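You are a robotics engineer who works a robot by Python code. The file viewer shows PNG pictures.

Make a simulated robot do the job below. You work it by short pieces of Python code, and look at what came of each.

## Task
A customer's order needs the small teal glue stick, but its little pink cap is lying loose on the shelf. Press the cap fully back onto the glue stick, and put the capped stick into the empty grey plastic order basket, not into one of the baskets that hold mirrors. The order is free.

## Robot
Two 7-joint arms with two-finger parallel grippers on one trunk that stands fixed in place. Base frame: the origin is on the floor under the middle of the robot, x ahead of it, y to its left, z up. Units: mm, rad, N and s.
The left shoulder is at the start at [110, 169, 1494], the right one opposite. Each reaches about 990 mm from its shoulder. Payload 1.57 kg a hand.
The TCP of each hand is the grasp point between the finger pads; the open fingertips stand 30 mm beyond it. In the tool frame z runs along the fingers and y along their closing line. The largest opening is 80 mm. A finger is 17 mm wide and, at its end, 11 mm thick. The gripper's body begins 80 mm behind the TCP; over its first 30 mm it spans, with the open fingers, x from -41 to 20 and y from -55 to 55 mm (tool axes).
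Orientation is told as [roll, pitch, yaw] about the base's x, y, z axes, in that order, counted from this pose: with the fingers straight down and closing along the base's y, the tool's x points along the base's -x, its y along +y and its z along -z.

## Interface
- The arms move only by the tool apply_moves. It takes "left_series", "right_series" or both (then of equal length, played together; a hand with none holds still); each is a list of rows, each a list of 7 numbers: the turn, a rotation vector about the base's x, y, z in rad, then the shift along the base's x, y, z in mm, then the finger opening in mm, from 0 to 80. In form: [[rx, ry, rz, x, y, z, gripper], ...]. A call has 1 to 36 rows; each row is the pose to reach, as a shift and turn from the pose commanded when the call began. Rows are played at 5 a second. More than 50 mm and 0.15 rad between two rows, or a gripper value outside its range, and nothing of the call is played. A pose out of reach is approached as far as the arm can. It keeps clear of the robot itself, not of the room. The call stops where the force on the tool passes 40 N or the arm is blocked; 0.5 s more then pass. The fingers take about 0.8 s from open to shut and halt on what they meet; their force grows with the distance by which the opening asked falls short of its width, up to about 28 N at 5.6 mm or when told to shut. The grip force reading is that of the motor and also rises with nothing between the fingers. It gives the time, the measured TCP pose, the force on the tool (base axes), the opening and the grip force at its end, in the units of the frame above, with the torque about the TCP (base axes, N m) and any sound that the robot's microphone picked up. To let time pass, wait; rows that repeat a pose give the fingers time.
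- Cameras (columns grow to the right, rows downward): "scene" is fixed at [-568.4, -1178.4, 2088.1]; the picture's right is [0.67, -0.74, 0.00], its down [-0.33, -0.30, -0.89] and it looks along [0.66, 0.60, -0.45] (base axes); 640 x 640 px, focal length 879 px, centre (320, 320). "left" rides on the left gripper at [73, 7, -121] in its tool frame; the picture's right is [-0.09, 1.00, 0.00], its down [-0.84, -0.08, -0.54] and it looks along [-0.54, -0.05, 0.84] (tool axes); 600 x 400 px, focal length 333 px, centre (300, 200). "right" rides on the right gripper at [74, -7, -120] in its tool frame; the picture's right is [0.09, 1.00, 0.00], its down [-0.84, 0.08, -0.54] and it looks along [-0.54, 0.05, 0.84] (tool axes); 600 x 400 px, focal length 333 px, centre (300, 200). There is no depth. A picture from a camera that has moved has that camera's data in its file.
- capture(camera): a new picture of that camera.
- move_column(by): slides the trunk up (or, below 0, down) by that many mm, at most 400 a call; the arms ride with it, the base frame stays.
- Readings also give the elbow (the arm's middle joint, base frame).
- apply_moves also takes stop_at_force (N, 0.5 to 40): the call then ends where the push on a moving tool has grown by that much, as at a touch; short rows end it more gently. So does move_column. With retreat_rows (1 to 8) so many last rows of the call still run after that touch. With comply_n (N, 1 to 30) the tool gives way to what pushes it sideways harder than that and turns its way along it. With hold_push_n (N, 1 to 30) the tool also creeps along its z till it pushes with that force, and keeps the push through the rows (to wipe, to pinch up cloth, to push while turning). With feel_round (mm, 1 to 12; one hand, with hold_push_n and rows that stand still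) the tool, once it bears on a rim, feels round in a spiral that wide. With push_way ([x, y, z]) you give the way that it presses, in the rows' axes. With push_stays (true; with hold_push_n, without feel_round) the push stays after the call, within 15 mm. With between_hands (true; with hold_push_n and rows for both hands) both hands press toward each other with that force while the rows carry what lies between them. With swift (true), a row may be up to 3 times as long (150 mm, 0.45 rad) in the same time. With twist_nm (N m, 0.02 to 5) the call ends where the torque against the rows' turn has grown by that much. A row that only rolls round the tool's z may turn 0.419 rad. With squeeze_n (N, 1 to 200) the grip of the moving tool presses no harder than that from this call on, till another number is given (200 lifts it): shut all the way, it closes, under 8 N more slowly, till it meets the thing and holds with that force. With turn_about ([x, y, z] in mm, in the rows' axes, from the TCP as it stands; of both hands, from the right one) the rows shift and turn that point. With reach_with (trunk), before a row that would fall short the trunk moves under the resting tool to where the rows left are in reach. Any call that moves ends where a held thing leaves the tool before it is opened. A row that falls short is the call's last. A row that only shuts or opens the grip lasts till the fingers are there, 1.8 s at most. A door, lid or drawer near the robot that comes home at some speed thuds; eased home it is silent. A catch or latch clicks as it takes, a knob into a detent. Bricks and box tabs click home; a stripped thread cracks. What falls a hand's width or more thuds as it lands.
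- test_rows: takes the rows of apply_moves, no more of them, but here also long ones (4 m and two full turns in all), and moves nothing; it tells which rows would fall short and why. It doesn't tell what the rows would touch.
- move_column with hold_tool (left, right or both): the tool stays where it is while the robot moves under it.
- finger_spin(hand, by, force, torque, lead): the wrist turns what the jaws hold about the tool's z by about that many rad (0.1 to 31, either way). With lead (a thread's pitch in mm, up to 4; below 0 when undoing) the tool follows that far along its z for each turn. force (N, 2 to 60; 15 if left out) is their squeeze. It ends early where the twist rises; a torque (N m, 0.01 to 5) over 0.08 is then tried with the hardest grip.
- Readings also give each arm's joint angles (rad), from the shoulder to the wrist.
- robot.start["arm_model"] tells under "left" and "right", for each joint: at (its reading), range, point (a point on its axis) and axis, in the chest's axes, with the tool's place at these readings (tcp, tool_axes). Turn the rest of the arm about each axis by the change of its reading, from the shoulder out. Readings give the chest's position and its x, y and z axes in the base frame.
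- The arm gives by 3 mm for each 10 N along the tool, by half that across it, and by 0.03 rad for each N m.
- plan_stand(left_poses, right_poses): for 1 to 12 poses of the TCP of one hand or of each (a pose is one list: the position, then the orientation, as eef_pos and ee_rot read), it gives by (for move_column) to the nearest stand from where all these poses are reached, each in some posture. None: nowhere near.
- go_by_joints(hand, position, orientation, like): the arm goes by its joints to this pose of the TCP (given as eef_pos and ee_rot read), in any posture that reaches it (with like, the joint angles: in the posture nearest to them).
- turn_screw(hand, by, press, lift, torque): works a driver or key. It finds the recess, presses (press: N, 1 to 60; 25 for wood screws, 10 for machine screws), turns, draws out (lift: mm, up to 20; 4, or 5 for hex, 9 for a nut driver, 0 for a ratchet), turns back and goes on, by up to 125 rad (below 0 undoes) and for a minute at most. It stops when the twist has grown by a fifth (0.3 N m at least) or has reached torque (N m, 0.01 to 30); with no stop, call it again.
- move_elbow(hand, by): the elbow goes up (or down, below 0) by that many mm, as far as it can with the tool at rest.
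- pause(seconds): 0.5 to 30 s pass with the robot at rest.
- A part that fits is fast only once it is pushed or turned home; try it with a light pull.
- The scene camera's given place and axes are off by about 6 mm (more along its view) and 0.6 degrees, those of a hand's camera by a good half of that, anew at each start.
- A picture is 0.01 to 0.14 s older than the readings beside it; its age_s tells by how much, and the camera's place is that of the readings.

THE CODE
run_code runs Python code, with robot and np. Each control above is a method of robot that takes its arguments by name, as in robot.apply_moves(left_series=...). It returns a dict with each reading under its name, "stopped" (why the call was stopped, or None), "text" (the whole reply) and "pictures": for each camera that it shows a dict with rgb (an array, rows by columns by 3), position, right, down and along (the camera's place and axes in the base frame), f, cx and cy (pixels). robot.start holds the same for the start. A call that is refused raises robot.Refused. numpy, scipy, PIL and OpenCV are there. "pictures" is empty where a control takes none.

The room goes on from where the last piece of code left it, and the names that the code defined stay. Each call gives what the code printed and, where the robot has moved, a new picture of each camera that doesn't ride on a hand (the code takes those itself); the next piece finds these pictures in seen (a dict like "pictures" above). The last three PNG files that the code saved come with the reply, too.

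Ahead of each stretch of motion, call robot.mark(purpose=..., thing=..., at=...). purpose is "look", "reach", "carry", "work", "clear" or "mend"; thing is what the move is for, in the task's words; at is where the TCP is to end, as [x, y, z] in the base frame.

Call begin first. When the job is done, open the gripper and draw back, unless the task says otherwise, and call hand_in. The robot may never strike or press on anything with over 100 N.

Request:
begin()

```text
The code runs in /workdir/runs/start0.
time_s: 0.0
left_eef_pos: [490.2, 559.1, 1240.7]
left_ee_rot: [0.001, 0.0, 0.001]
left_contact_force: [-0.4, -0.2, -0.6]
left_ft_torque: [-0.02, 0.0, -0.01]
left_finger_gap: 79.9
left_grasp_force: 0.0
left_joint angles: [-0.017, 0.653, 0.504, 0.079, -0.372, -0.689, -1.14]
left_elbow: [406.4, 382.8, 1459.0]
right_eef_pos: [489.8, -559.5, 1186.2]
right_ee_rot: [0.0, 0.002, -0.002]
right_contact_force: [0.0, 1.5, -0.2]
right_ft_torque: [0.0, 0.01, 0.0]
right_finger_gap: 80.0
right_grasp_force: 0.2
right_joint angles: [1.663, 0.576, -0.557, 0.108, 0.159, -0.689, -0.476]
right_elbow: [316.8, -470.1, 1407.2]
trunk travel left (down, up): [-808.0, 82.0]
chest position: [3.3, -1.2, 1408.6]
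chest axes: [[1.0, 0.0, -0.0026], [0.0, 1.0, 0.0004], [0.0026, -0.0004, 1.0]]
at 0 s; pictures: scene
```

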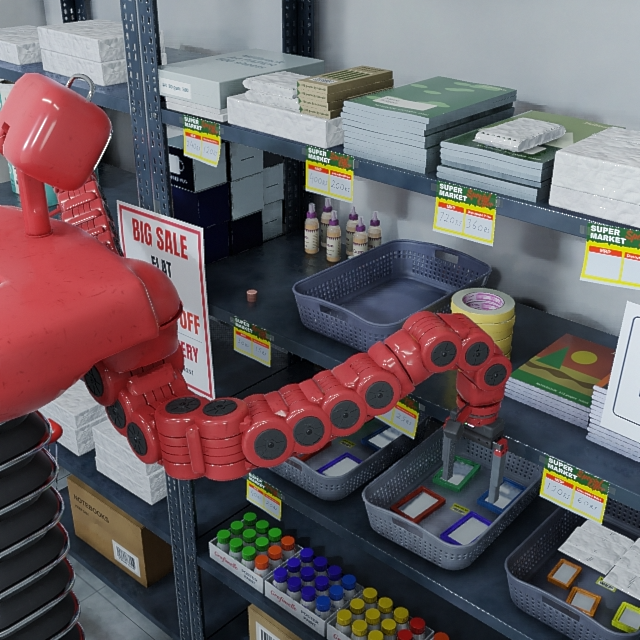

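```python
from PIL import Image
import json
print(robot.start.keys())
print(robot.start['arm_model'])
def cap(c,name=None,scale=1):
    r=robot.capture(camera=c); p=r['pictures'][c]
    im=Image.fromarray(p['rgb'])
    if scale!=1: im=im.resize((int(im.width*scale),int(im.height*scale)),Image.LANCZOS)
    im.save(name or c+'.png')
    return p
pl=cap('left',scale=1.5);pr=cap('right',scale=1.5)
ps=robot.capture(camera='scene')['pictures']['scene']
Image.fromarray(ps['rgb']).crop((160,170,420,430)).resize((1040,1040),Image.LANCZOS).save('s.png')
for p in (pl,pr,ps): print({k:v for k,v in p.items() if k!='rgb'})
```

```text
dict_keys(['stopped', 'text', 'time_s', 'left_eef_pos', 'left_ee_rot', 'left_contact_force', 'left_ft_torque', 'left_finger_gap', 'left_grasp_force', 'left_joint angles', 'left_elbow', 'right_eef_pos', 'right_ee_rot', 'right_contact_force', 'right_ft_torque', 'right_finger_gap', 'right_grasp_force', 'right_joint angles', 'right_elbow', 'trunk travel left (down, up)', 'chest position', 'chest axes', 'pictures', 'arm_model'])
{'left': {'at': [-0.01745, 0.65293, 0.50457, 0.07837, -0.37176, -0.68871, -1.14022], 'range': [[-2.46091, 2.46091], [-0.41888, 0.64577], [-0.62832, 0.62832], [-0.29671, 0.64577], [-2.86234, 2.86234], [-0.68068, 0.68068], [-3.00197, 3.00197]], 'point': [[106.1, 169.9, 85.8], [197.0, 168.3, -59.8], [297.4, 194.4, -18.7], [402.7, 385.4, 52.3], [423.7, 431.4, 79.8], [482.7, 559.7, 50.6], [483.0, 559.7, -9.4]], 'axis': [[-0.0026, 0.0004, 1.0], [-0.0526, -2.9995, 0.0009], [-0.7612, 0.0139, 1.8494], [3.093, -2.1842, 1.2894], [-0.3651, -0.799, -0.4778], [2.7262, -1.252, 0.0107], [-0.0044, -0.001, 1.0]], 'slides': [False, False, False, False, False, False, False], 'tcp': [483.7, 559.9, -164.4], 'tool_axes': [[-1.0, 0.0, -0.0044], [0.0, 1.0, 0.001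], [0.0044, 0.001, -1.0]]}, 'right': {'at': [1.664, 0.57526, -0.55763, 0.10838, 0.15935, -0.68888, -0.47613], 'range': [[-2.46091, 2.46091], [-0.41888, 0.64577], [-0.62832, 0.62832], [-0.29671, 0.64577], [-2.86234, 2.86234], [-0.68068, 0.68068], [-3.00197, 3.00197]], 'point': [[106.1, -168.8, 85.9], [98.7, -252.4, -70.9], [119.2, -360.0, -54.4], [312.2, -470.8, -2.0], [357.1, -494.0, 25.6], [482.6, -558.8, -3.5], [482.8, -558.8, -63.5]], 'axis': [[0.0026, -0.0004, -1.0], [-2.987, 0.2792, -0.0078], [-0.0236, -0.308, -1.976], [-2.0841, -3.3696, 0.55], [0.7795, -0.404, 0.4787], [-1.3777, -2.665, -0.0056], [0.004, 0.0, -1.0]], 'slides': [False, False, False, False, False, False, False], 'tcp': [483.4, -558.8, -218.5], 'tool_axes': [[-1.0, 0.0009, -0.004], [0.0009, 1.0, 0.0], [0.004, 0.0, -1.0]]}}
{'position': array([ 416.8,  565.8, 1362.2]), 'right': array([0.0928, 0.9956, 0.0026]), 'down': array([ 0.8376, -0.0794,  0.5404]), 'along': array([ 0.5383, -0.048 , -0.8414]), 'f': 333.2, 'cx': 300.0, 'cy': 200.0, 'age_s': 0.124}
{'position': array([ 415.8, -566.8, 1308. ]), 'right': array([-0.0931,  0.9956,  0.001 ]), 'down': array([0.8375, 0.0777, 0.5409]), 'along': array([ 0.5385,  0.0512, -0.8411]), 'f': 333.2, 'cx': 300.0, 'cy': 200.0, 'age_s': 0.095}
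{'position': array([ -568.4, -1178.4,  2088.1]), 'right': array([ 0.6701, -0.7423,  0.    ]), 'down': array([-0.3349, -0.3024, -0.8924]), 'along': array([ 0.6624,  0.598 , -0.4512]), 'f': 879.2, 'cx': 320.0, 'cy': 320.0, 'age_s': 0.119}
at 0 s; pictures: left.png, right.png, s.png
```

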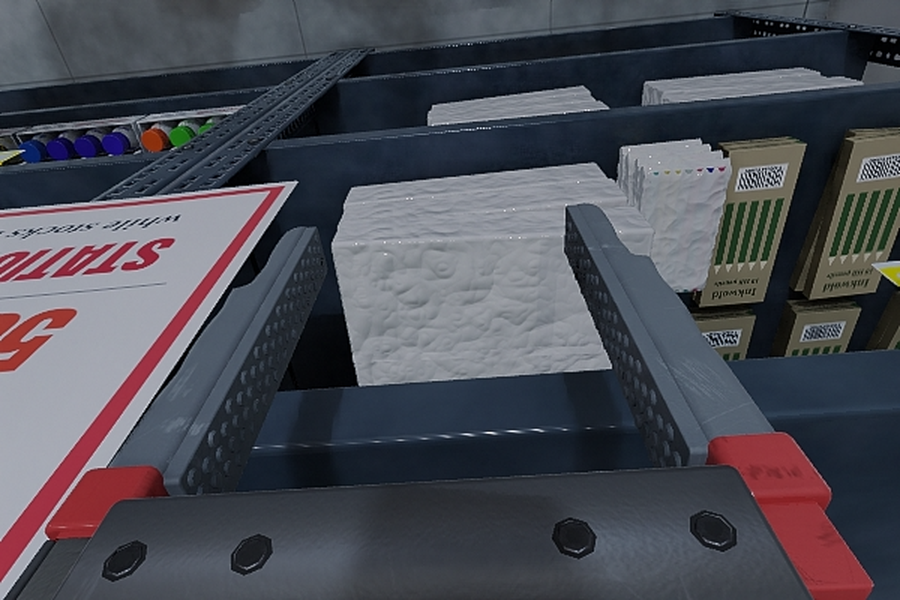

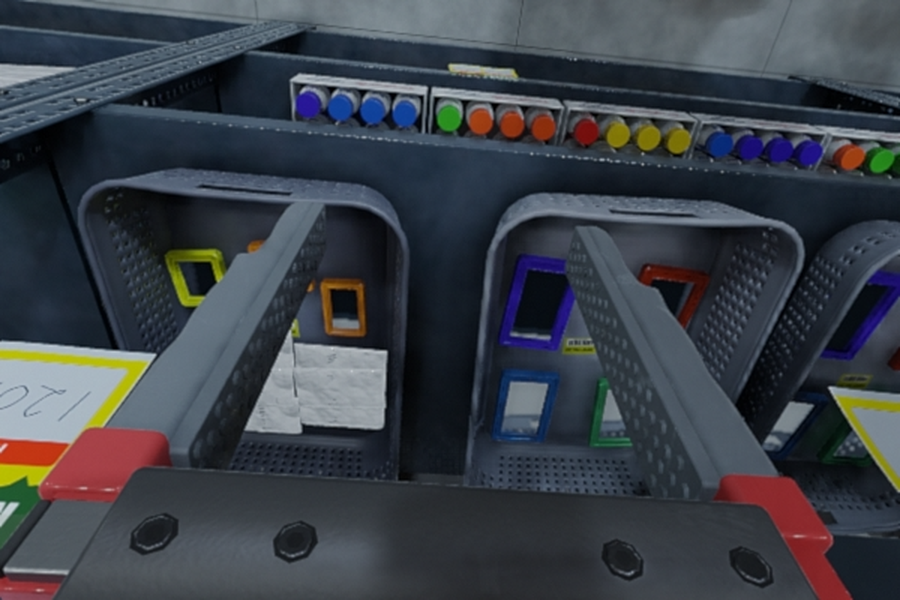

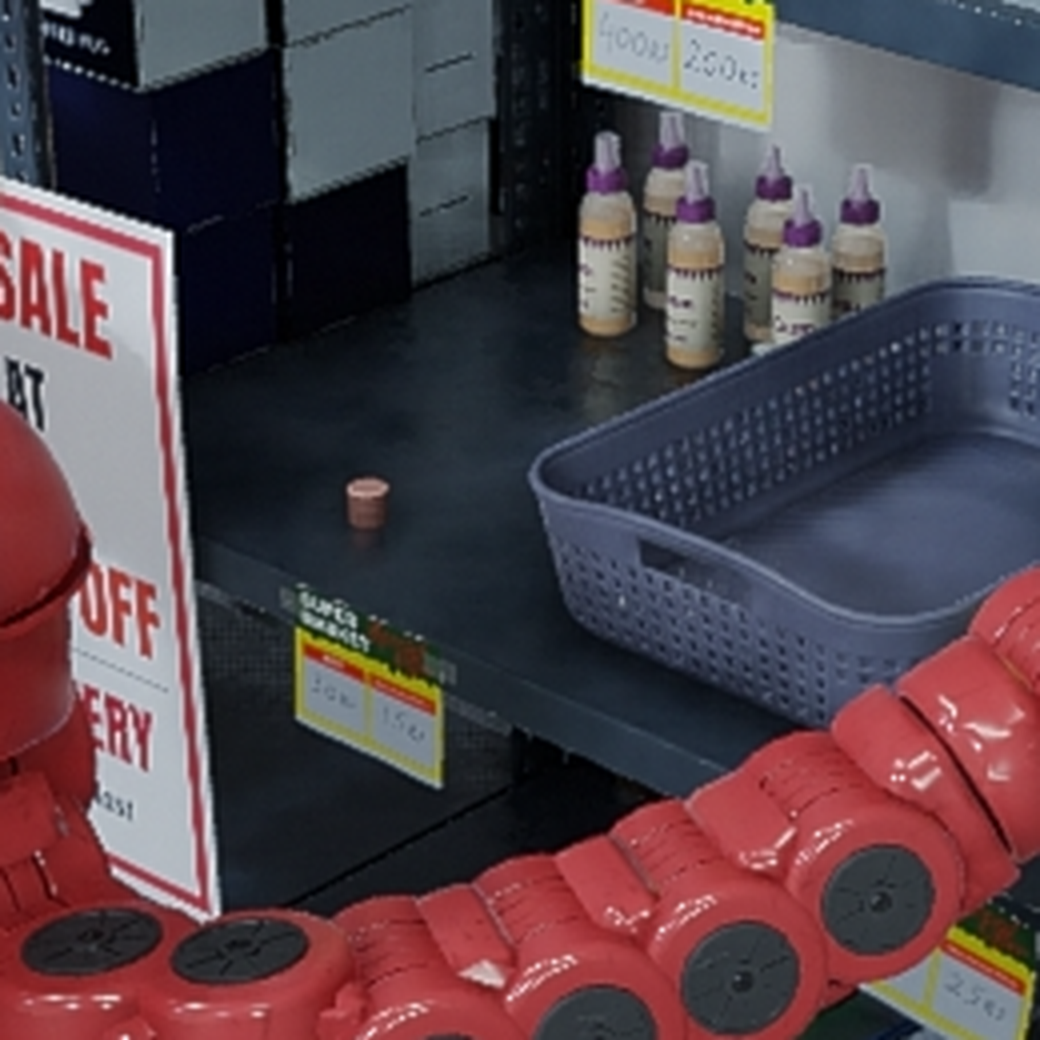

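```python
im=Image.fromarray(ps['rgb'])
im.crop((290,185,410,305)).resize((1080,1080),Image.BICUBIC).save('a.png')
im.resize((1600,1600),Image.LANCZOS).save('b.png')
im.crop((225,270,280,325)).resize((880,880),Image.BICUBIC).save('c.png')
```

```text
at 0 s; pictures: a.png, b.png, c.png
```

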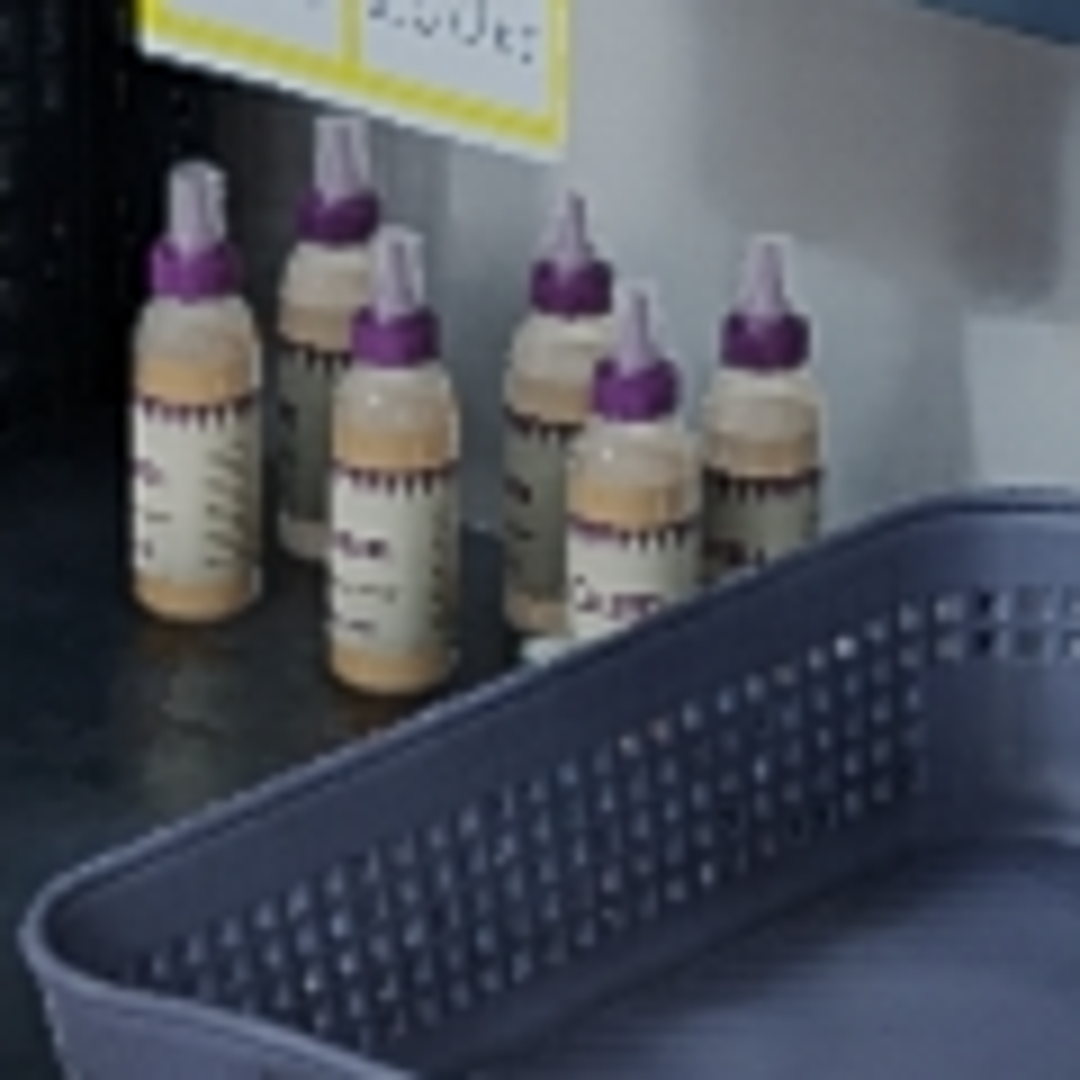

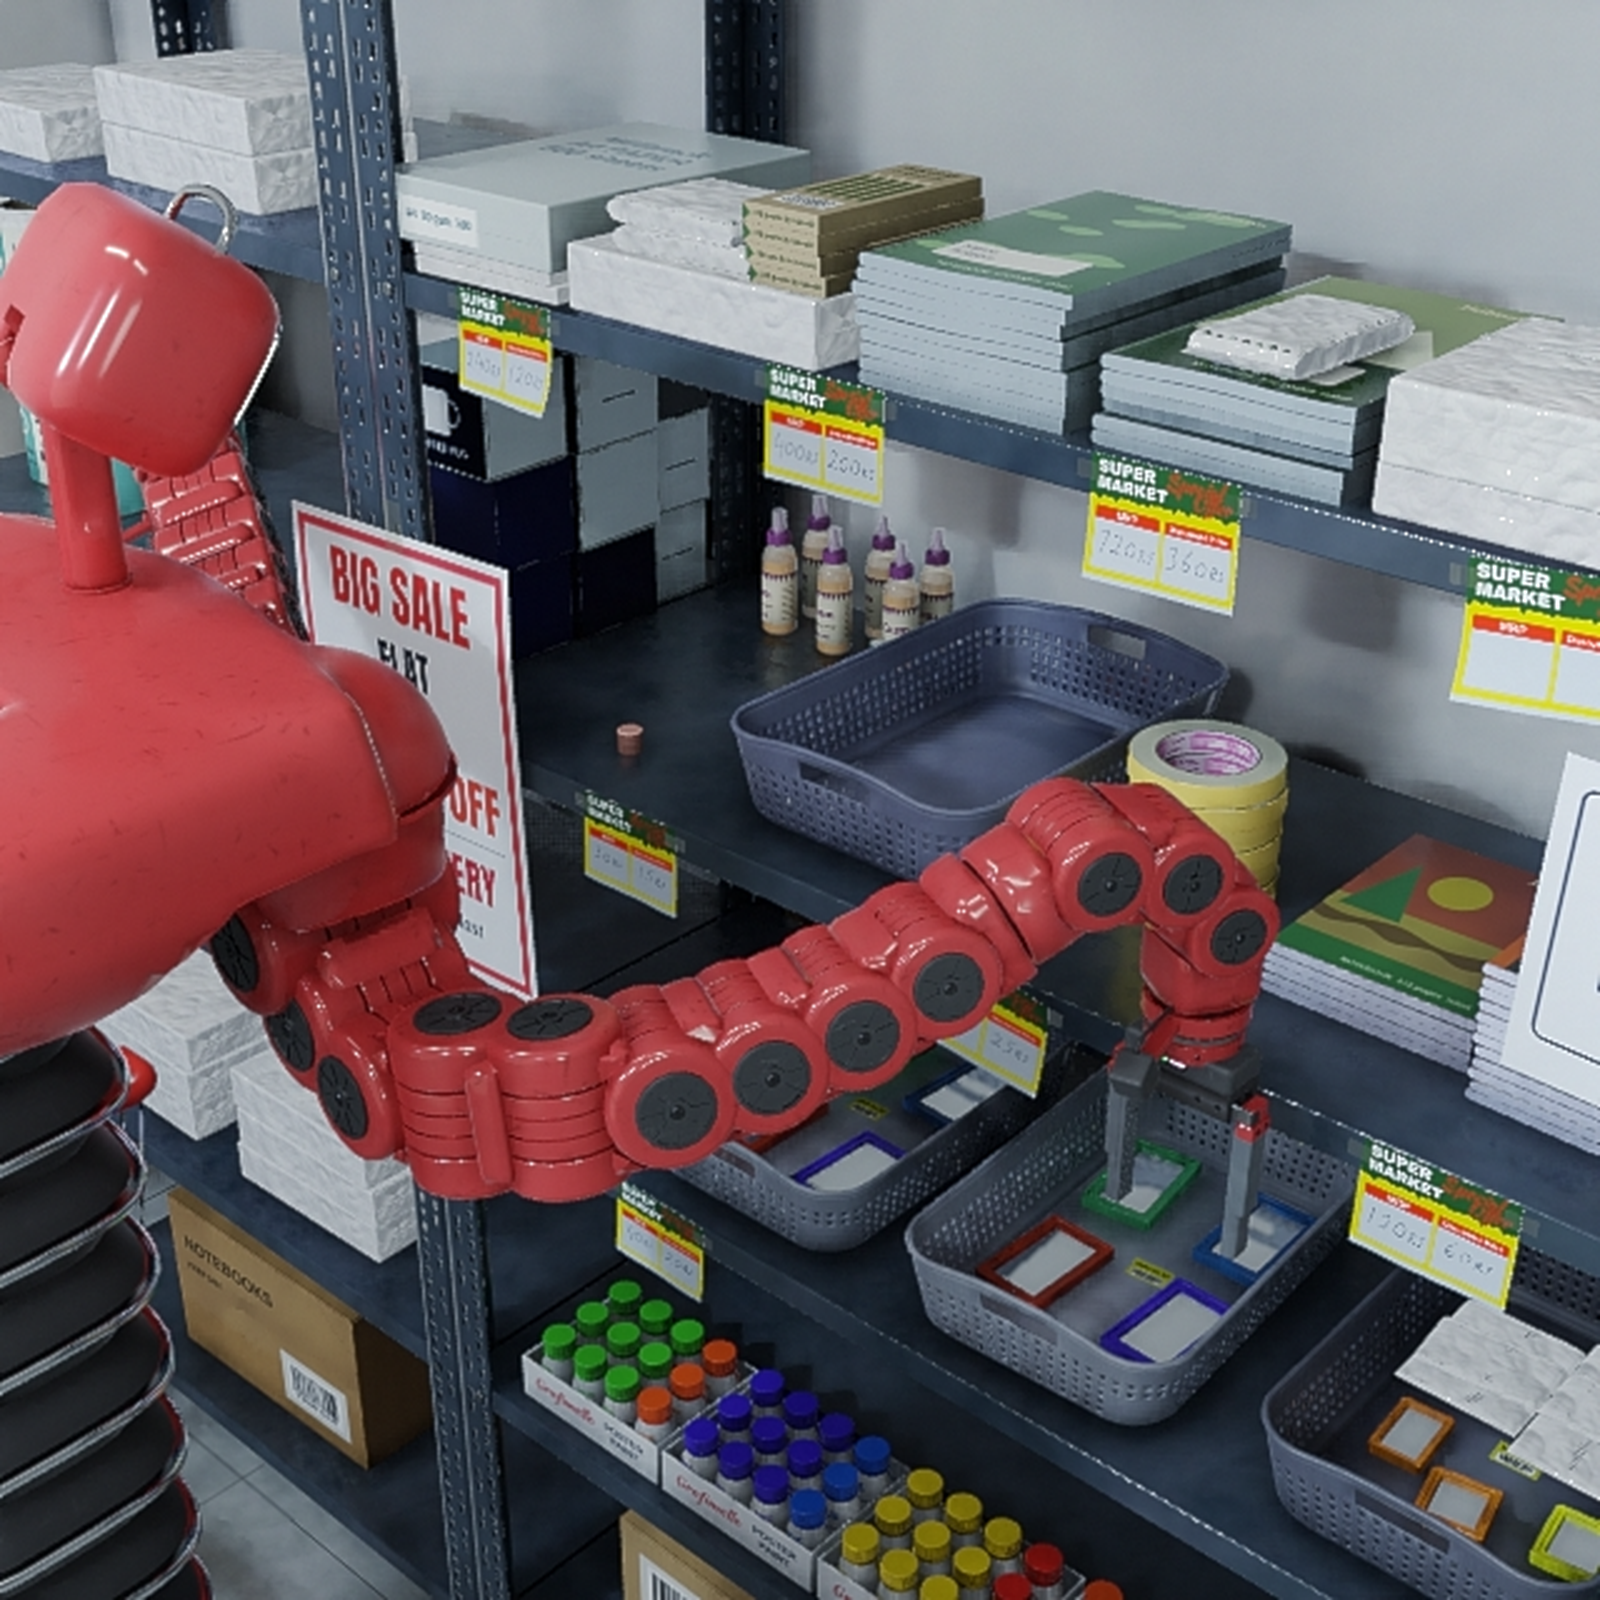

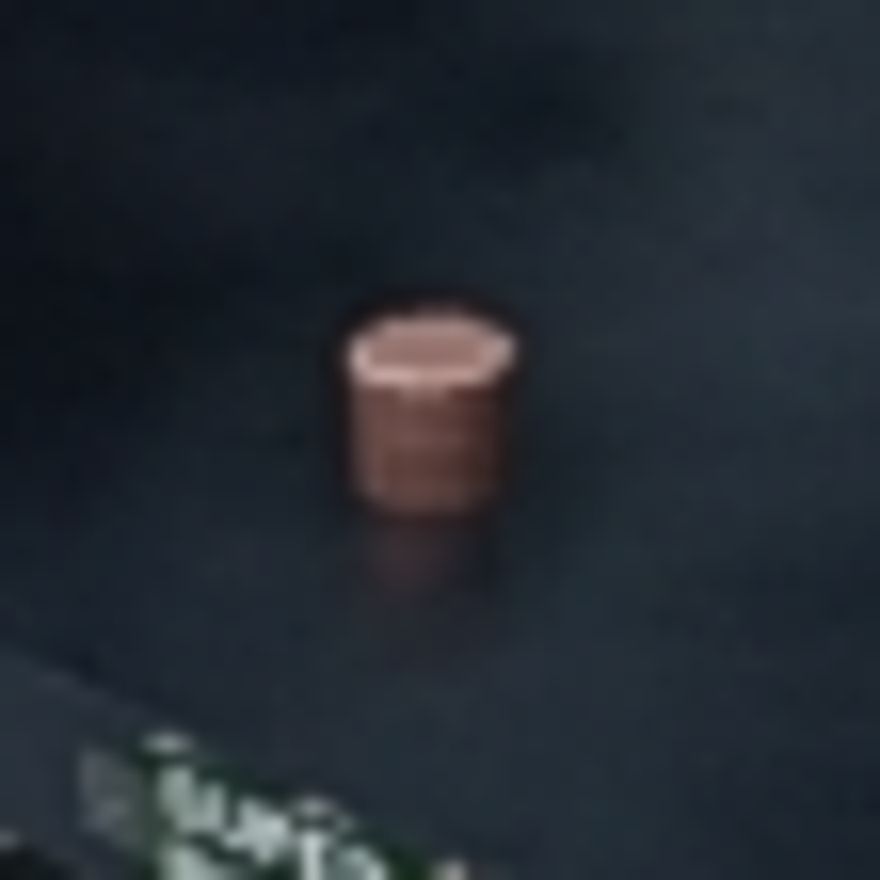

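```python
from scipy.spatial.transform import Rotation as Rot
np.set_printoptions(precision=2,suppress=True,linewidth=160)
def ray(p,u,v):
    d=np.array(p['along'])+np.array(p['right'])*(u-p['cx'])/p['f']+np.array(p['down'])*(v-p['cy'])/p['f']
    return np.array(p['position']),d/np.linalg.norm(d)
def tri(*obs):
    A=np.zeros((3,3));b=np.zeros(3);rs=[]
    for p,u,v in obs:
        o,d=ray(p,u,v);M=np.eye(3)-np.outer(d,d);A+=M;b+=M@o;rs.append((o,M))
    x=np.linalg.solve(A,b)
    return x,[round(float(np.linalg.norm(M@(x-o))),1) for o,M in rs]
def hit(p,u,v,ax,val):
    o,d=ray(p,u,v);return o+d*(val-o[ax])/d[ax]
def proj(p,X):
    d=np.array(X)-p['position'];z=d@p['along']
    return np.array([p['cx']+p['f']*(d@p['right'])/z,p['cy']+p['f']*(d@p['down'])/z])
print('tag120',tri((ps,1350/2.5,1235/2.5),(pr,156/1.5,354/1.5)))
print('tag25',tri((ps,1037/2.5,1098/2.5),(pr,831/1.5,388/1.5)))
print('purple mirror',tri((ps,1182/2.5,1280/2.5),(pr,558/1.5,350/1.5)))
print('yellow sticker',tri((ps,1150/2.5,1273/2.5),(pr,580/1.5,346/1.5)))
print('sign bottom?',tri((ps,293/2.5,501/2.5),(pl,297/1.5,182/1.5)))
print(proj(ps,robot.start['right_eef_pos'])*2.5)
```

```text
tag120 (array([ 543.16, -663.3 , 1168.76]), [4.5, 4.5])
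tag25 (array([ 522.43, -423.92, 1180.77]), [1.6, 1.6])
purple mirror (array([ 749.27, -420.33,  877.68]), [5.2, 5.2])
yellow sticker (array([ 736.63, -398.23,  881.7 ]), [3.2, 3.2])
sign bottom? (array([ 496.77,  522.74, 1374.6 ]), [88.1, 88.1])
[1171.33 1191.58]
at 0 s; pictures: none, as the robot has not moved
```

```python
for n,(u,v) in dict(tagtop=(1362,1140),tagbot=(1350,1235),tagbotR=(1507,1310),edgeL=(525,760),edgeR=(1600,1222),edgeM=(850,885),tag30top=(585,793),tag30bot=(585,875),
   upL=(415,280),upLb=(415,305),upR=(1600,572),upRb=(1460,578),uptag=(764,472),uptag2=(884,507),uptag3=(1083,575),uptag4=(1233,615),uptag0=(459,388),uptag00=(545,417),signTR=(510,570),signTL=(293,501),signBR=(537,997),post=(425,450),postL=(337,450)).items():
    print(n,hit(ps,u/2.5,v/2.5,0,530),hit(ps,u/2.5,v/2.5,0,545))
for z in (1220,1240,1260):
    print(z,'cap',hit(ps,251.7,300,2,z),'bottle1',hit(ps,312,251,2,z),'b2',hit(ps,333.5,259.5,2,z),'basketFL',hit(ps,765/2.5,815/2.5,2,z))
    print('   edge',hit(ps,525/2.5,760/2.5,2,z),hit(ps,1600/2.5,1222/2.5,2,z),'box',hit(ps,520/2.5,660/2.5,2,z),hit(ps,705/2.5,590/2.5,2,z),'back',hit(ps,1540/2.5,840/2.5,2,z))
im.crop((190,270,370,400)).resize((1260,910),Image.BICUBIC).point(lambda v:min(255,int(255*(v/255)**0.6))).save('a.png')
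im.crop((470,380,640,540)).resize((1190,1120),Image.BICUBIC).point(lambda v:min(255,int(255*(v/255)**0.6))).save('b.png')
```

```text
tagtop [ 530.   -670.69 1260.38] [ 545.   -663.76 1249.07]
tagbot [ 530.   -671.61 1185.26] [ 545.   -664.69 1172.93]
tagbotR [ 530.   -781.62 1184.57] [ 545.   -776.21 1172.23]
edgeL [ 530.    129.89 1270.94] [ 545.    147.75 1259.78]
edgeR [ 530.   -826.48 1275.99] [ 545.   -821.68 1264.9 ]
edgeM [ 530.   -237.44 1285.47] [ 545.   -224.59 1274.51]
tag30top [ 530.     55.3  1264.45] [ 545.     72.15 1253.2 ]
tag30bot [ 530.     60.46 1184.41] [ 545.     77.38 1172.07]
upL [ 530.    228.46 1665.68] [ 545.    247.67 1659.91]
upLb [ 530.    231.01 1645.11] [ 545.    250.25 1639.06]
upR [ 530.   -759.14 1669.5 ] [ 545.   -753.41 1663.78]
upRb [ 530.   -681.91 1646.18] [ 545.   -675.13 1640.15]
uptag [ 530.   -152.22 1590.06] [ 545.   -138.21 1583.26]
uptag2 [ 530.   -263.97 1590.  ] [ 545.   -251.48 1583.2 ]
uptag3 [ 530.   -430.13 1583.27] [ 545.   -419.91 1576.38]
uptag4 [ 530.   -541.17 1585.91] [ 545.   -532.47 1579.06]
uptag0 [ 530.    182.8  1586.08] [ 545.    201.39 1579.22]
uptag00 [ 530.     80.22 1582.98] [ 545.     97.41 1576.09]
signTR [ 530.    133.8  1442.77] [ 545.    151.72 1433.96]
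signTL [ 530.    430.05 1433.48] [ 545.    452.01 1424.55]
signBR [ 530.    133.86 1031.51] [ 545.    151.78 1017.08]
post [ 530.    233.03 1523.56] [ 545.    252.31 1515.85]
postL [ 530.    355.75 1497.2 ] [ 545.    376.7  1489.13]
1220 cap [ 676.56  156.38 1220.  ] bottle1 [ 986.19  252.98 1220.  ] b2 [ 981.06  174.36 1220.  ] basketFL [ 664.48  -24.66 1220.  ]
   edge [ 598.47  211.44 1220.  ] [ 605.73 -802.22 1220.  ] box [ 748.78  388.53 1220.  ] [1010.18  384.86 1220.  ] back [1069.42 -542.17 1220.  ]
1240 cap [ 647.88  125.62 1240.  ] bottle1 [ 950.37  220.   1240.  ] b2 [ 945.36  143.19 1240.  ] basketFL [ 636.07  -51.24 1240.  ]
   edge [ 571.58  179.42 1240.  ] [ 578.68 -810.89 1240.  ] box [ 718.44  352.43 1240.  ] [ 973.81  348.84 1240.  ] back [1031.69 -556.83 1240.  ]
1260 cap [ 619.2    94.87 1260.  ] bottle1 [ 914.56  187.02 1260.  ] b2 [ 909.67  112.03 1260.  ] basketFL [ 607.67  -77.82 1260.  ]
   edge [ 544.7  147.4 1260. ] [ 551.63 -819.55 1260.  ] box [ 688.09  316.33 1260.  ] [ 937.44  312.82 1260.  ] back [ 993.96 -571.49 1260.  ]
at 0 s; pictures: a.png, b.png
```

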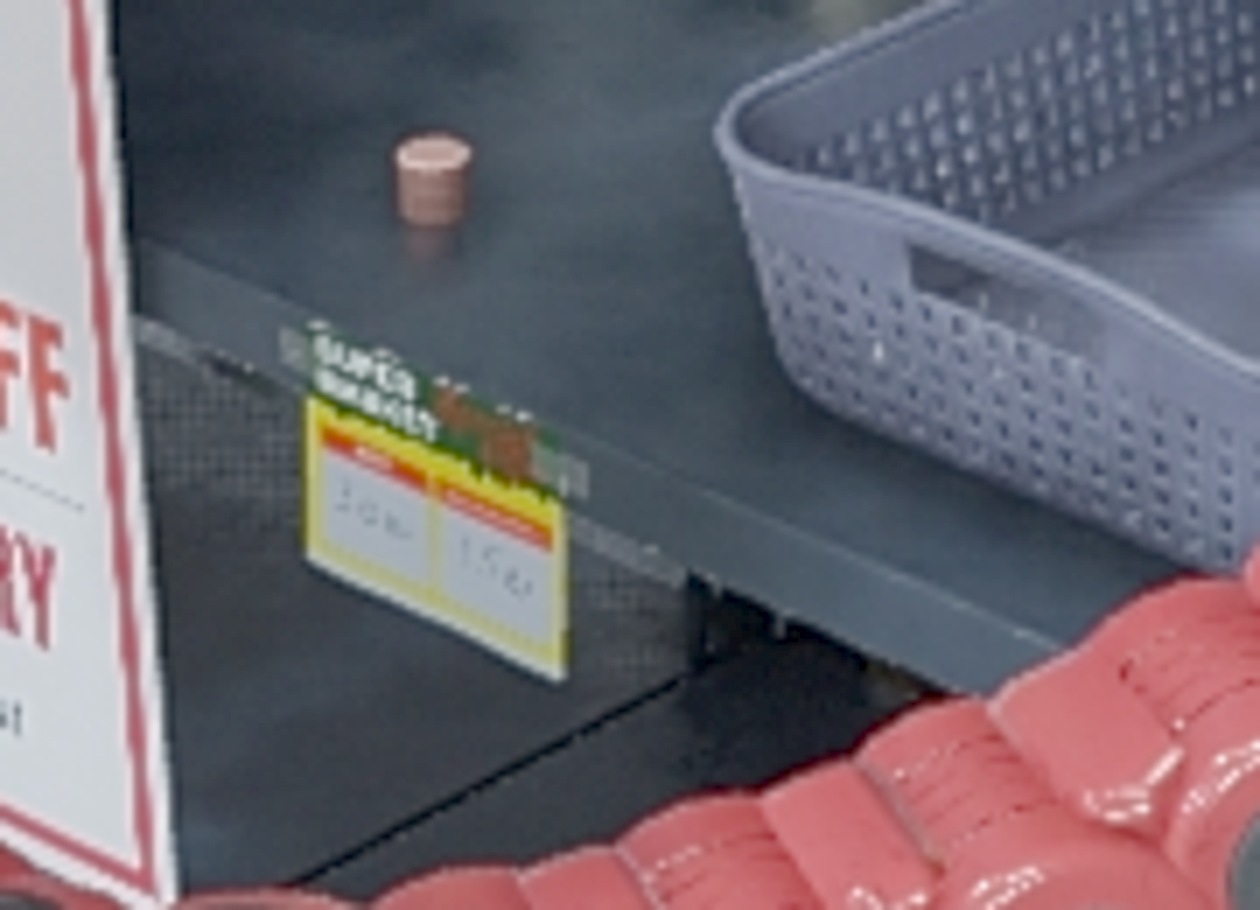

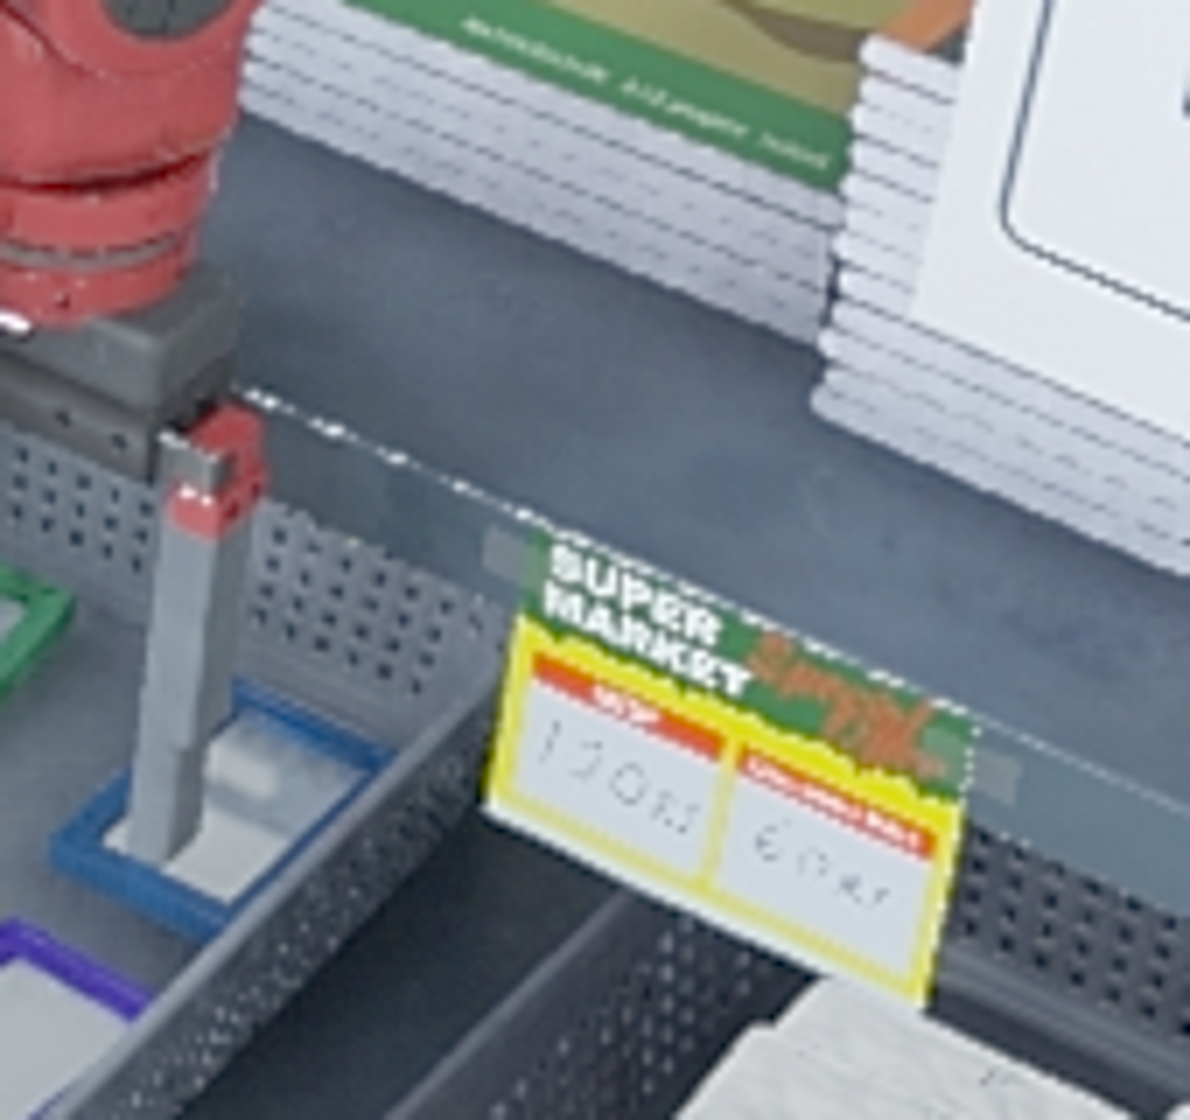

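```python
from scipy.optimize import least_squares
from scipy.spatial.transform import Slerp
R0=np.diag([-1.,1,-1])
def Rrpy(e): return Rot.from_euler('xyz',e).as_matrix()@R0
def rpy(R): return Rot.from_matrix(R@R0.T).as_euler('xyz')
def Rtool(tilt,yaw):
    t,p=np.radians([tilt,yaw])
    z=np.array([np.cos(t)*np.cos(p),np.cos(t)*np.sin(p),-np.sin(t)]);x=np.array([np.sin(t)*np.cos(p),np.sin(t)*np.sin(p),np.cos(t)])
    return np.c_[x,np.cross(z,x),z]
AM=robot.start['arm_model']
last=robot.start
def fk(q,hand='right',st=None):
    st=st or last
    m=AM[hand];R=np.eye(3);t=np.zeros(3);pts=[]
    for i in range(7):
        p=np.array(m['point'][i]);pts.append(R@p+t)
        Ri=Rot.from_rotvec(np.array(m['axis'][i])*(q[i]-m['at'][i])).as_matrix()
        t=t+R@(p-Ri@p);R=R@Ri
    C=np.array(st['chest axes']).T;c=np.array(st['chest position'])
    return C@(R@np.array(m['tcp'])+t)+c, C@R@np.array(m['tool_axes']).T, np.array(pts)@C.T+c
def ik(P,R,q0,hand='right',w=3):
    rg=np.array(AM[hand]['range']);mult=np.linalg.norm(AM[hand]['axis'],axis=1)
    q0=np.clip(q0,rg[:,0]+1e-4,rg[:,1]-1e-4)
    def f(q):
        p,r,_=fk(q,hand)
        return np.r_[p-P,300*Rot.from_matrix(r@R.T).as_rotvec(),w*(q-q0)*mult]
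    s=least_squares(f,q0,bounds=(rg[:,0],rg[:,1]))
    return s.x,np.linalg.norm(s.fun[:6])
q=np.array(last['right_joint angles'])
print(fk(q))
for z in (1310,1330,1350): print('tip',hit(ps,351,257.5,2,z),'rimFL',hit(ps,733/2.5,718/2.5,2,z),'rimBL',hit(ps,990/2.5,600/2.5,2,z),'rimBR',hit(ps,1228/2.5,668/2.5,2,z),'rimFR',hit(ps,955/2.5,815/2.5,2,z))
from scipy.interpolate import CubicSpline, PchipInterpolator
from scipy.spatial.transform import RotationSpline
def path(keys,n,ts=None):
    ts=np.linspace(0,1,len(keys)) if ts is None else np.array(ts)
    sp=PchipInterpolator(ts,np.array([k[0] for k in keys],float))
    rs=RotationSpline(ts,Rot.from_matrix([k[1] for k in keys]))
    u=np.arange(1,n+1)/n
    u=0.6*u+0.4*(3*u**2-2*u**3)
    return [(sp(a),rs(a).as_matrix()) for a in np.clip(u,0,1)]
def torows(P0,Rs,poses,grip):
    g=np.broadcast_to(grip,(len(poses),))
    return [[*map(float,Rot.from_matrix(R@Rs.T).as_rotvec()),*map(float,P-P0),float(gg)] for (P,R),gg in zip(poses,g)]
def steps(P0,Rs,poses):
    a=[(P0,Rs)]+poses
    return max(np.linalg.norm(a[i+1][0]-a[i][0]) for i in range(len(poses))),max(Rot.from_matrix(a[i+1][1]@a[i][1].T).magnitude() for i in range(len(poses)))
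P0=np.array(last['right_eef_pos']);Rs=Rrpy(last['right_ee_rot'])
for sgn in (1,-1):
    y0=180*sgn
    keys=[(P0,Rs),([440,-500,1260],Rtool(85,y0+(15-y0)*0.2)),([420,-300,1350],Rtool(60,y0+(15-y0)*0.62)),([480,-30,1400],Rtool(22,15))]
    ps_=path(keys,32,[0,.2,.6,1])
    print(sgn,steps(P0,Rs,ps_))
    qq=q.copy()
    for i,(P,R) in enumerate(ps_):
        qq,e=ik(P,R,qq)
        if i%3==1: print(i,qq,round(e,1),fk(qq)[2][3],fk(qq)[2][5])
    print(robot.test_rows(right_series=torows(P0,Rs,ps_,50))['text'])
```

```text
(array([ 485.87, -560.24, 1189.  ]), array([[-1.,  0., -0.],
       [ 0.,  1., -0.],
       [ 0., -0., -1.]]), array([[ 109.62, -170.03, 1494.16],
       [ 101.9 , -253.58, 1337.34],
       [ 122.55, -361.13, 1353.98],
       [ 315.66, -471.88, 1406.08],
       [ 360.66, -495.07, 1433.53],
       [ 486.  , -559.99, 1404.01],
       [ 485.94, -560.06, 1344.01]]))
tip [ 855.99   12.19 1310.  ] rimFL [ 650.15   -1.85 1310.  ] rimBL [1010.51    2.11 1310.  ] rimBR [1022.6  -255.46 1310.  ] rimFR [ 635.22 -253.46 1310.  ]
tip [ 819.37  -18.41 1330.  ] rimFL [ 618.83  -32.09 1330.  ] rimBL [ 969.93  -28.24 1330.  ] rimBR [ 981.7  -279.19 1330.  ] rimFR [ 604.28 -277.23 1330.  ]
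tip [ 782.76  -49.01 1350.  ] rimFL [ 587.51  -62.34 1350.  ] rimBL [ 929.35  -58.58 1350.  ] rimBR [ 940.81 -302.91 1350.  ] rimFR [ 573.35 -301.01 1350.  ]
1 (np.float64(23.165477687141056), 0.1228831211741059)
1 [ 1.7   0.62 -0.57  0.09  0.28 -0.68 -0.34] 0.0 [ 308.58 -465.83 1428.91] [ 480.41 -550.38 1418.48]
4 [ 1.78  0.65 -0.6   0.08  0.39 -0.68 -0.09] 26.2 [ 294.17 -461.86 1440.  ] [ 467.88 -542.17 1427.28]
7 [ 1.82  0.65 -0.62  0.08  0.46 -0.68  0.22] 68.3 [ 287.64 -460.95 1436.22] [ 464.19 -534.48 1421.69]
10 [ 1.83  0.65 -0.63  0.08  0.59 -0.68  0.59] 105.2 [ 286.81 -459.79 1434.98] [ 467.04 -522.6  1415.93]
13 [ 1.84  0.65 -0.63  0.07  0.82 -0.68  1.03] 128.5 [ 283.37 -461.87 1434.98] [ 468.79 -508.43 1419.49]
16 [ 1.86  0.65 -0.63  0.11  1.13 -0.68  1.58] 127.8 [ 277.39 -465.35 1434.98] [ 467.35 -482.78 1455.16]
19 [ 1.97  0.65 -0.63  0.33  1.66 -0.68  2.77] 81.3 [ 243.54 -482.16 1434.98] [ 350.1  -383.99 1560.71]
22 [ 1.87  0.65 -0.63  0.35  1.58 -0.68  3.  ] 53.7 [ 273.6  -467.47 1434.98] [ 366.15 -355.96 1560.67]
25 [ 1.79  0.65 -0.63  0.34  1.46 -0.63  3.  ] 131.7 [ 296.46 -453.67 1434.98] [ 396.06 -346.62 1559.17]
28 [ 1.65  0.65 -0.63  0.32  1.3  -0.58  3.  ] 202.1 [ 336.15 -423.1  1434.98] [ 442.92 -318.   1554.78]
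31 [ 1.47  0.65 -0.63  0.28  1.13 -0.53  3.  ] 255.4 [ 376.96 -379.53 1434.98] [ 494.09 -274.43 1544.66]
right hand would fall short: row 4, 5, 6, 7, 8, 9, 10, 11, 12, 13, 14, 15, 16, 17, 18, 19, 20, 21, 22, 23, 24, 25, 26, 27, 28, 29, 30, 31, 32 (row 4: joint 2, 3, 6 at its end (1 is at the shoulder); short by 6.0 mm and 0.017 rad; no clear posture reaches the last pose from here; it does with the tool turned by [0.035, 0.401, 0.349] rad about the base axes; with reach_with the robot looks for a place from which the rows are in reach)
-1 (np.float64(23.165477687141056), 0.14222592501222941)
1 [ 1.71  0.62 -0.57  0.09  0.27 -0.68 -0.59] 0.0 [ 307.93 -464.43 1427.91] [ 480.34 -547.92 1418.48]
4 [ 1.81  0.65 -0.62  0.09  0.37 -0.68 -0.81] 27.1 [ 291.7  -457.62 1435.62] [ 467.37 -534.05 1426.63]
7 [ 1.78  0.65 -0.63  0.09  0.36 -0.68 -1.11] 73.0 [ 300.15 -451.2  1434.98] [ 477.67 -523.01 1424.2 ]
10 [ 1.68  0.65 -0.63  0.09  0.28 -0.68 -1.42] 122.7 [ 328.56 -429.69 1434.98] [ 509.83 -490.68 1420.55]
13 [ 1.51  0.65 -0.63  0.08  0.15 -0.68 -1.7 ] 176.7 [ 369.28 -388.98 1434.98] [ 555.72 -430.99 1418.96]
16 [ 1.31  0.65 -0.63  0.09  0.03 -0.68 -1.93] 229.3 [ 407.45 -333.29 1434.98] [ 598.63 -346.4  1427.08]
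19 [ 0.6   0.65  0.63  0.64  2.75 -0.68 -1.24] 136.6 [ 201.05 -454.37 1434.99] [ 282.16 -280.89 1446.34]
22 [ 0.41  0.65  0.63  0.62  2.62 -0.68 -1.46] 119.3 [ 251.51 -432.85 1434.99] [ 303.83 -250.86 1465.71]
25 [ 0.17  0.65  0.63  0.62  2.47 -0.68 -1.6 ] 102.6 [ 310.7  -390.88 1434.99] [ 326.81 -204.19 1476.08]
28 [-0.07  0.65  0.63  0.64  2.32 -0.68 -1.7 ] 80.6 [ 357.14 -337.18 1434.99] [ 339.11 -151.08 1477.91]
31 [-0.24  0.65  0.63  0.65  2.22 -0.68 -1.8 ] 54.6 [ 382.02 -292.52 1434.99] [ 338.89 -110.97 1479.51]
right hand would fall short: row 4, 5, 6, 7, 8, 9, 10, 11, 12, 13, 14, 15, 16, 17, 18, 19, 20, 21, 22, 23, 24, 25, 26, 27, 28, 29, 30, 31, 32 (row 4: joint 2, 3, 6 at its end (1 is at the shoulder); short by 6.0 mm and 0.035 rad; no clear posture reaches the last pose from here; it does with the tool turned by [0.035, 0.401, 0.349] rad about the base axes; with reach_with the robot looks for a place from which the rows are in reach)
at 0 s; pictures: scene
```

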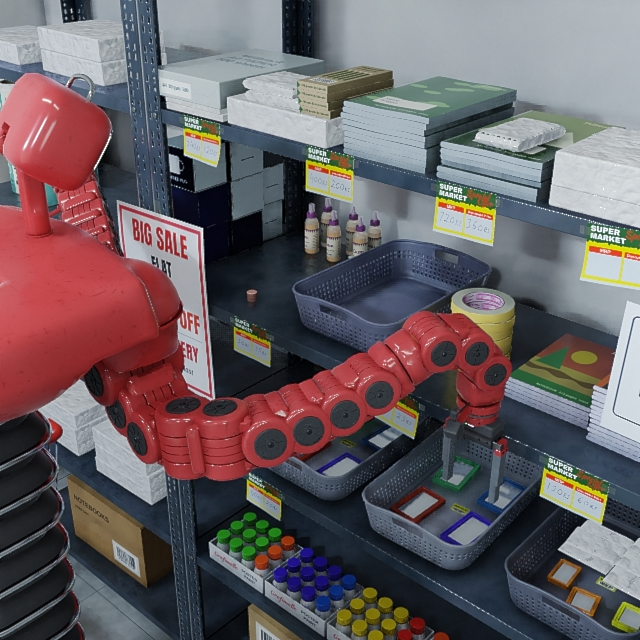

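```python
L=57.6
def rv(a,t):
    K=np.array([[0,-a[2],a[1]],[a[2],0,-a[0]],[-a[1],a[0],0]]);return np.eye(3)+np.sin(t)*K+(1-np.cos(t))*K@K
def build(hand):
    m=AM[hand];P=np.array(m['point']);A=np.array(m['axis']);n=np.round(np.linalg.norm(A,axis=1)).astype(int);A=A/np.linalg.norm(A,axis=1)[:,None]
    d=-A[0]*np.sign(A[0][2]);segs=[]
    for i in range(7):
        if n[i]==1: segs.append((i,P[i],A[i]));continue
        ds=[]
        for k in range(n[i]):
            d=rv(A[i],m['at'][i])@d;ds.append(d)
        pts=[P[i]]
        for k in range(n[i]-2,-1,-1): pts.insert(0,pts[0]-L*ds[k])
        segs+= [(i,p,A[i]) for p in pts]
    print(hand,d,[round(np.linalg.norm(segs[k+1][1]-segs[k][1]),1) for k in range(len(segs)-1)])
    return segs
SEG={h:build(h) for h in ('left','right')}
def fk(q,hand='right',dz=0):
    m=AM[hand];R=np.eye(3);t=np.zeros(3);pts=[]
    for i,p,a in SEG[hand]:
        pts.append(R@p+t);Ri=rv(a,q[i]-m['at'][i]);t=t+R@(p-Ri@p);R=R@Ri
    C=np.array(last['chest axes']).T;c=np.array(last['chest position'])+[0,0,dz]
    return C@(R@np.array(m['tcp'])+t)+c, C@R@np.array(m['tool_axes']).T, np.array(pts)@C.T+c
MULT=np.array([1,3,2,4,1,3,1.])
def ik(P,R,q0,hand='right',dz=0,w=1):
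    rg=np.array(AM[hand]['range'])
    q0=np.clip(q0,rg[:,0]+1e-4,rg[:,1]-1e-4)
    def f(q):
        p,r,_=fk(q,hand,dz)
        return np.r_[p-P,200*(r-R).ravel(),w*(q-q0)*MULT]
    s=least_squares(f,q0,bounds=(rg[:,0],rg[:,1]),max_nfev=40,xtol=1e-5,ftol=1e-5)
    return s.x,np.linalg.norm(s.fun[:12])
print([ (proj(ps,p)*2.5).round() for p in fk(q)[2]])
import time
for name,X in (('cap',[625,100,1270]),('stick',[820,-15,1340]),('basket',[750,-160,1345])):
  for tilt in (30,45,60):
    out=[]
    for yaw in (0,15,30,45,60):
        R=Rtool(tilt,yaw);P=np.array(X)-20*R[:,2]
        r=robot.plan_stand(right_poses=[[*map(float,P),*map(float,rpy(R))]])
        out.append(r.get('by'))
    print(name,tilt,out)
print(r)
```

```text
left [ 0.  0. -1.] [np.float64(85.0), np.float64(57.6), np.float64(57.6), np.float64(57.6), np.float64(57.6), np.float64(57.5), np.float64(57.6), np.float64(57.6), np.float64(57.6), np.float64(57.6), np.float64(54.6), np.float64(57.6), np.float64(57.6), np.float64(60.0)]
right [ 0.  0. -1.] [np.float64(85.0), np.float64(57.6), np.float64(57.6), np.float64(57.6), np.float64(57.6), np.float64(57.5), np.float64(57.6), np.float64(57.6), np.float64(57.6), np.float64(57.6), np.float64(54.5), np.float64(57.6), np.float64(57.6), np.float64(60.0)]
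[array([310., 797.]), array([324., 920.]), array([ 359., 1006.]), array([ 410., 1073.]), array([ 463., 1100.]), array([ 553., 1104.]), array([ 649., 1082.]), array([ 742., 1051.]), array([ 830., 1012.]), array([914., 965.]), array([992., 911.]), array([1066.,  859.]), array([1148.,  860.]), array([1195.,  912.]), array([1188.,  994.])]
cap 30 [0.0, 0.0, 0.0, 0.0, 0.0]
cap 45 [None, 0.0, 0.0, 0.0, 0.0]
cap 60 [None, -100.0, -100.0, None, -100.0]
stick 30 [0.0, 0.0, 0.0, 0.0, 0.0]
stick 45 [0.0, 0.0, 0.0, 0.0, None]
stick 60 [None, None, None, None, None]
basket 30 [0.0, 0.0, 0.0, 0.0, 0.0]
basket 45 [0.0, 0.0, 0.0, 0.0, 0.0]
basket 60 [0.0, 0.0, 0.0, 0.0, None]
{'stopped': None, 'text': 'by: None', 'by': None, 'pictures': {}}
at 0 s; pictures: scene
```

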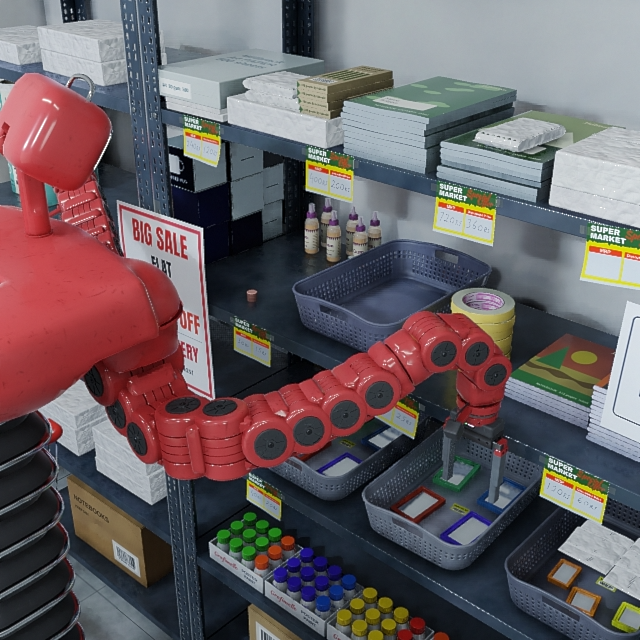

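```python
rg=np.array(AM['right']['range'])
rng=np.random.default_rng(0)
def sols(P,R,n=8,dz=0):
    o=[]
    for k in range(n):
        q0=q if k==0 else rng.uniform(rg[:,0],rg[:,1])
        s,e=ik(np.array(P,float),R,q0,dz=dz)
        if e<2:o.append(s)
    return o
t0=time.time()
for name,X,tilt,yaw in (('look',[530,-30,1400],22,20),('cap',[625,100,1270],40,30),('stick',[820,-15,1340],40,10),('basket',[750,-160,1345],40,10)):
    R=Rtool(tilt,yaw);P=np.array(X)-20*R[:,2]
    print(name)
    for s in sols(P,R):
        pts=fk(s)[2];print('  ',s,pts[7].round(),pts[9].round(),pts[11].round(),pts[12].round(),pts[13].round())
print(time.time()-t0)
```

```text
look
cap
   [-0.63  0.3   0.63  0.53 -1.9   0.6   0.59] [ 331. -176. 1244.] [ 405. -153. 1324.] [ 408.  -81. 1410.] [ 432.  -33. 1431.] [ 469.   10. 1421.]
   [-0.6   0.3   0.58  0.54 -1.96  0.62  0.59] [ 336. -172. 1238.] [ 410. -149. 1318.] [ 409.  -81. 1407.] [ 432.  -33. 1430.] [ 469.   10. 1421.]
   [-0.58  0.3   0.54  0.54 -2.    0.63  0.58] [ 339. -169. 1234.] [ 413. -146. 1314.] [ 409.  -80. 1405.] [ 432.  -33. 1429.] [ 469.   10. 1421.]
stick
   [ 0.7   0.65 -0.59  0.1   0.02 -0.43 -2.71] [ 373. -211. 1406.] [ 462. -152. 1448.] [ 541.  -93. 1502.] [ 591.  -65. 1508.] [ 643.  -46. 1491.]
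   [ 0.7   0.65 -0.59  0.1   0.02 -0.43 -2.71] [ 373. -211. 1406.] [ 462. -152. 1448.] [ 541.  -93. 1502.] [ 591.  -65. 1508.] [ 643.  -46. 1491.]
   [ 0.13  0.48 -0.3   0.29  2.86  0.58  0.08] [ 397. -127. 1311.] [ 483.  -90. 1376.] [ 537.  -72. 1472.] [ 587.  -59. 1498.] [ 643.  -46. 1491.]
basket
   [ 0.51  0.4  -0.53  0.42 -0.53 -0.68  2.84] [ 364. -169. 1279.] [ 442. -156. 1359.] [ 469. -181. 1465.] [ 515. -190. 1498.] [ 573. -191. 1496.]
   [ 0.55  0.4  -0.56  0.41 -0.56 -0.67  2.84] [ 361. -171. 1281.] [ 439. -157. 1361.] [ 469. -182. 1466.] [ 515. -191. 1499.] [ 573. -191. 1496.]
   [-0.39  0.4   0.55  0.4  -2.21  0.64  0.1 ] [ 361. -206. 1283.] [ 436. -235. 1362.] [ 471. -218. 1467.] [ 517. -205. 1499.] [ 573. -191. 1496.]
   [-0.5   0.4   0.63  0.37 -2.17  0.63  0.06] [ 353. -196. 1288.] [ 429. -228. 1366.] [ 469. -215. 1470.] [ 516. -203. 1500.] [ 573. -191. 1496.]
   [ 0.64  0.4  -0.63  0.39 -0.59 -0.66  2.86] [ 353. -179. 1285.] [ 432. -161. 1364.] [ 468. -184. 1468.] [ 515. -191. 1500.] [ 573. -191. 1496.]
1.1823921203613281
at 0 s; pictures: none, as the robot has not moved
```

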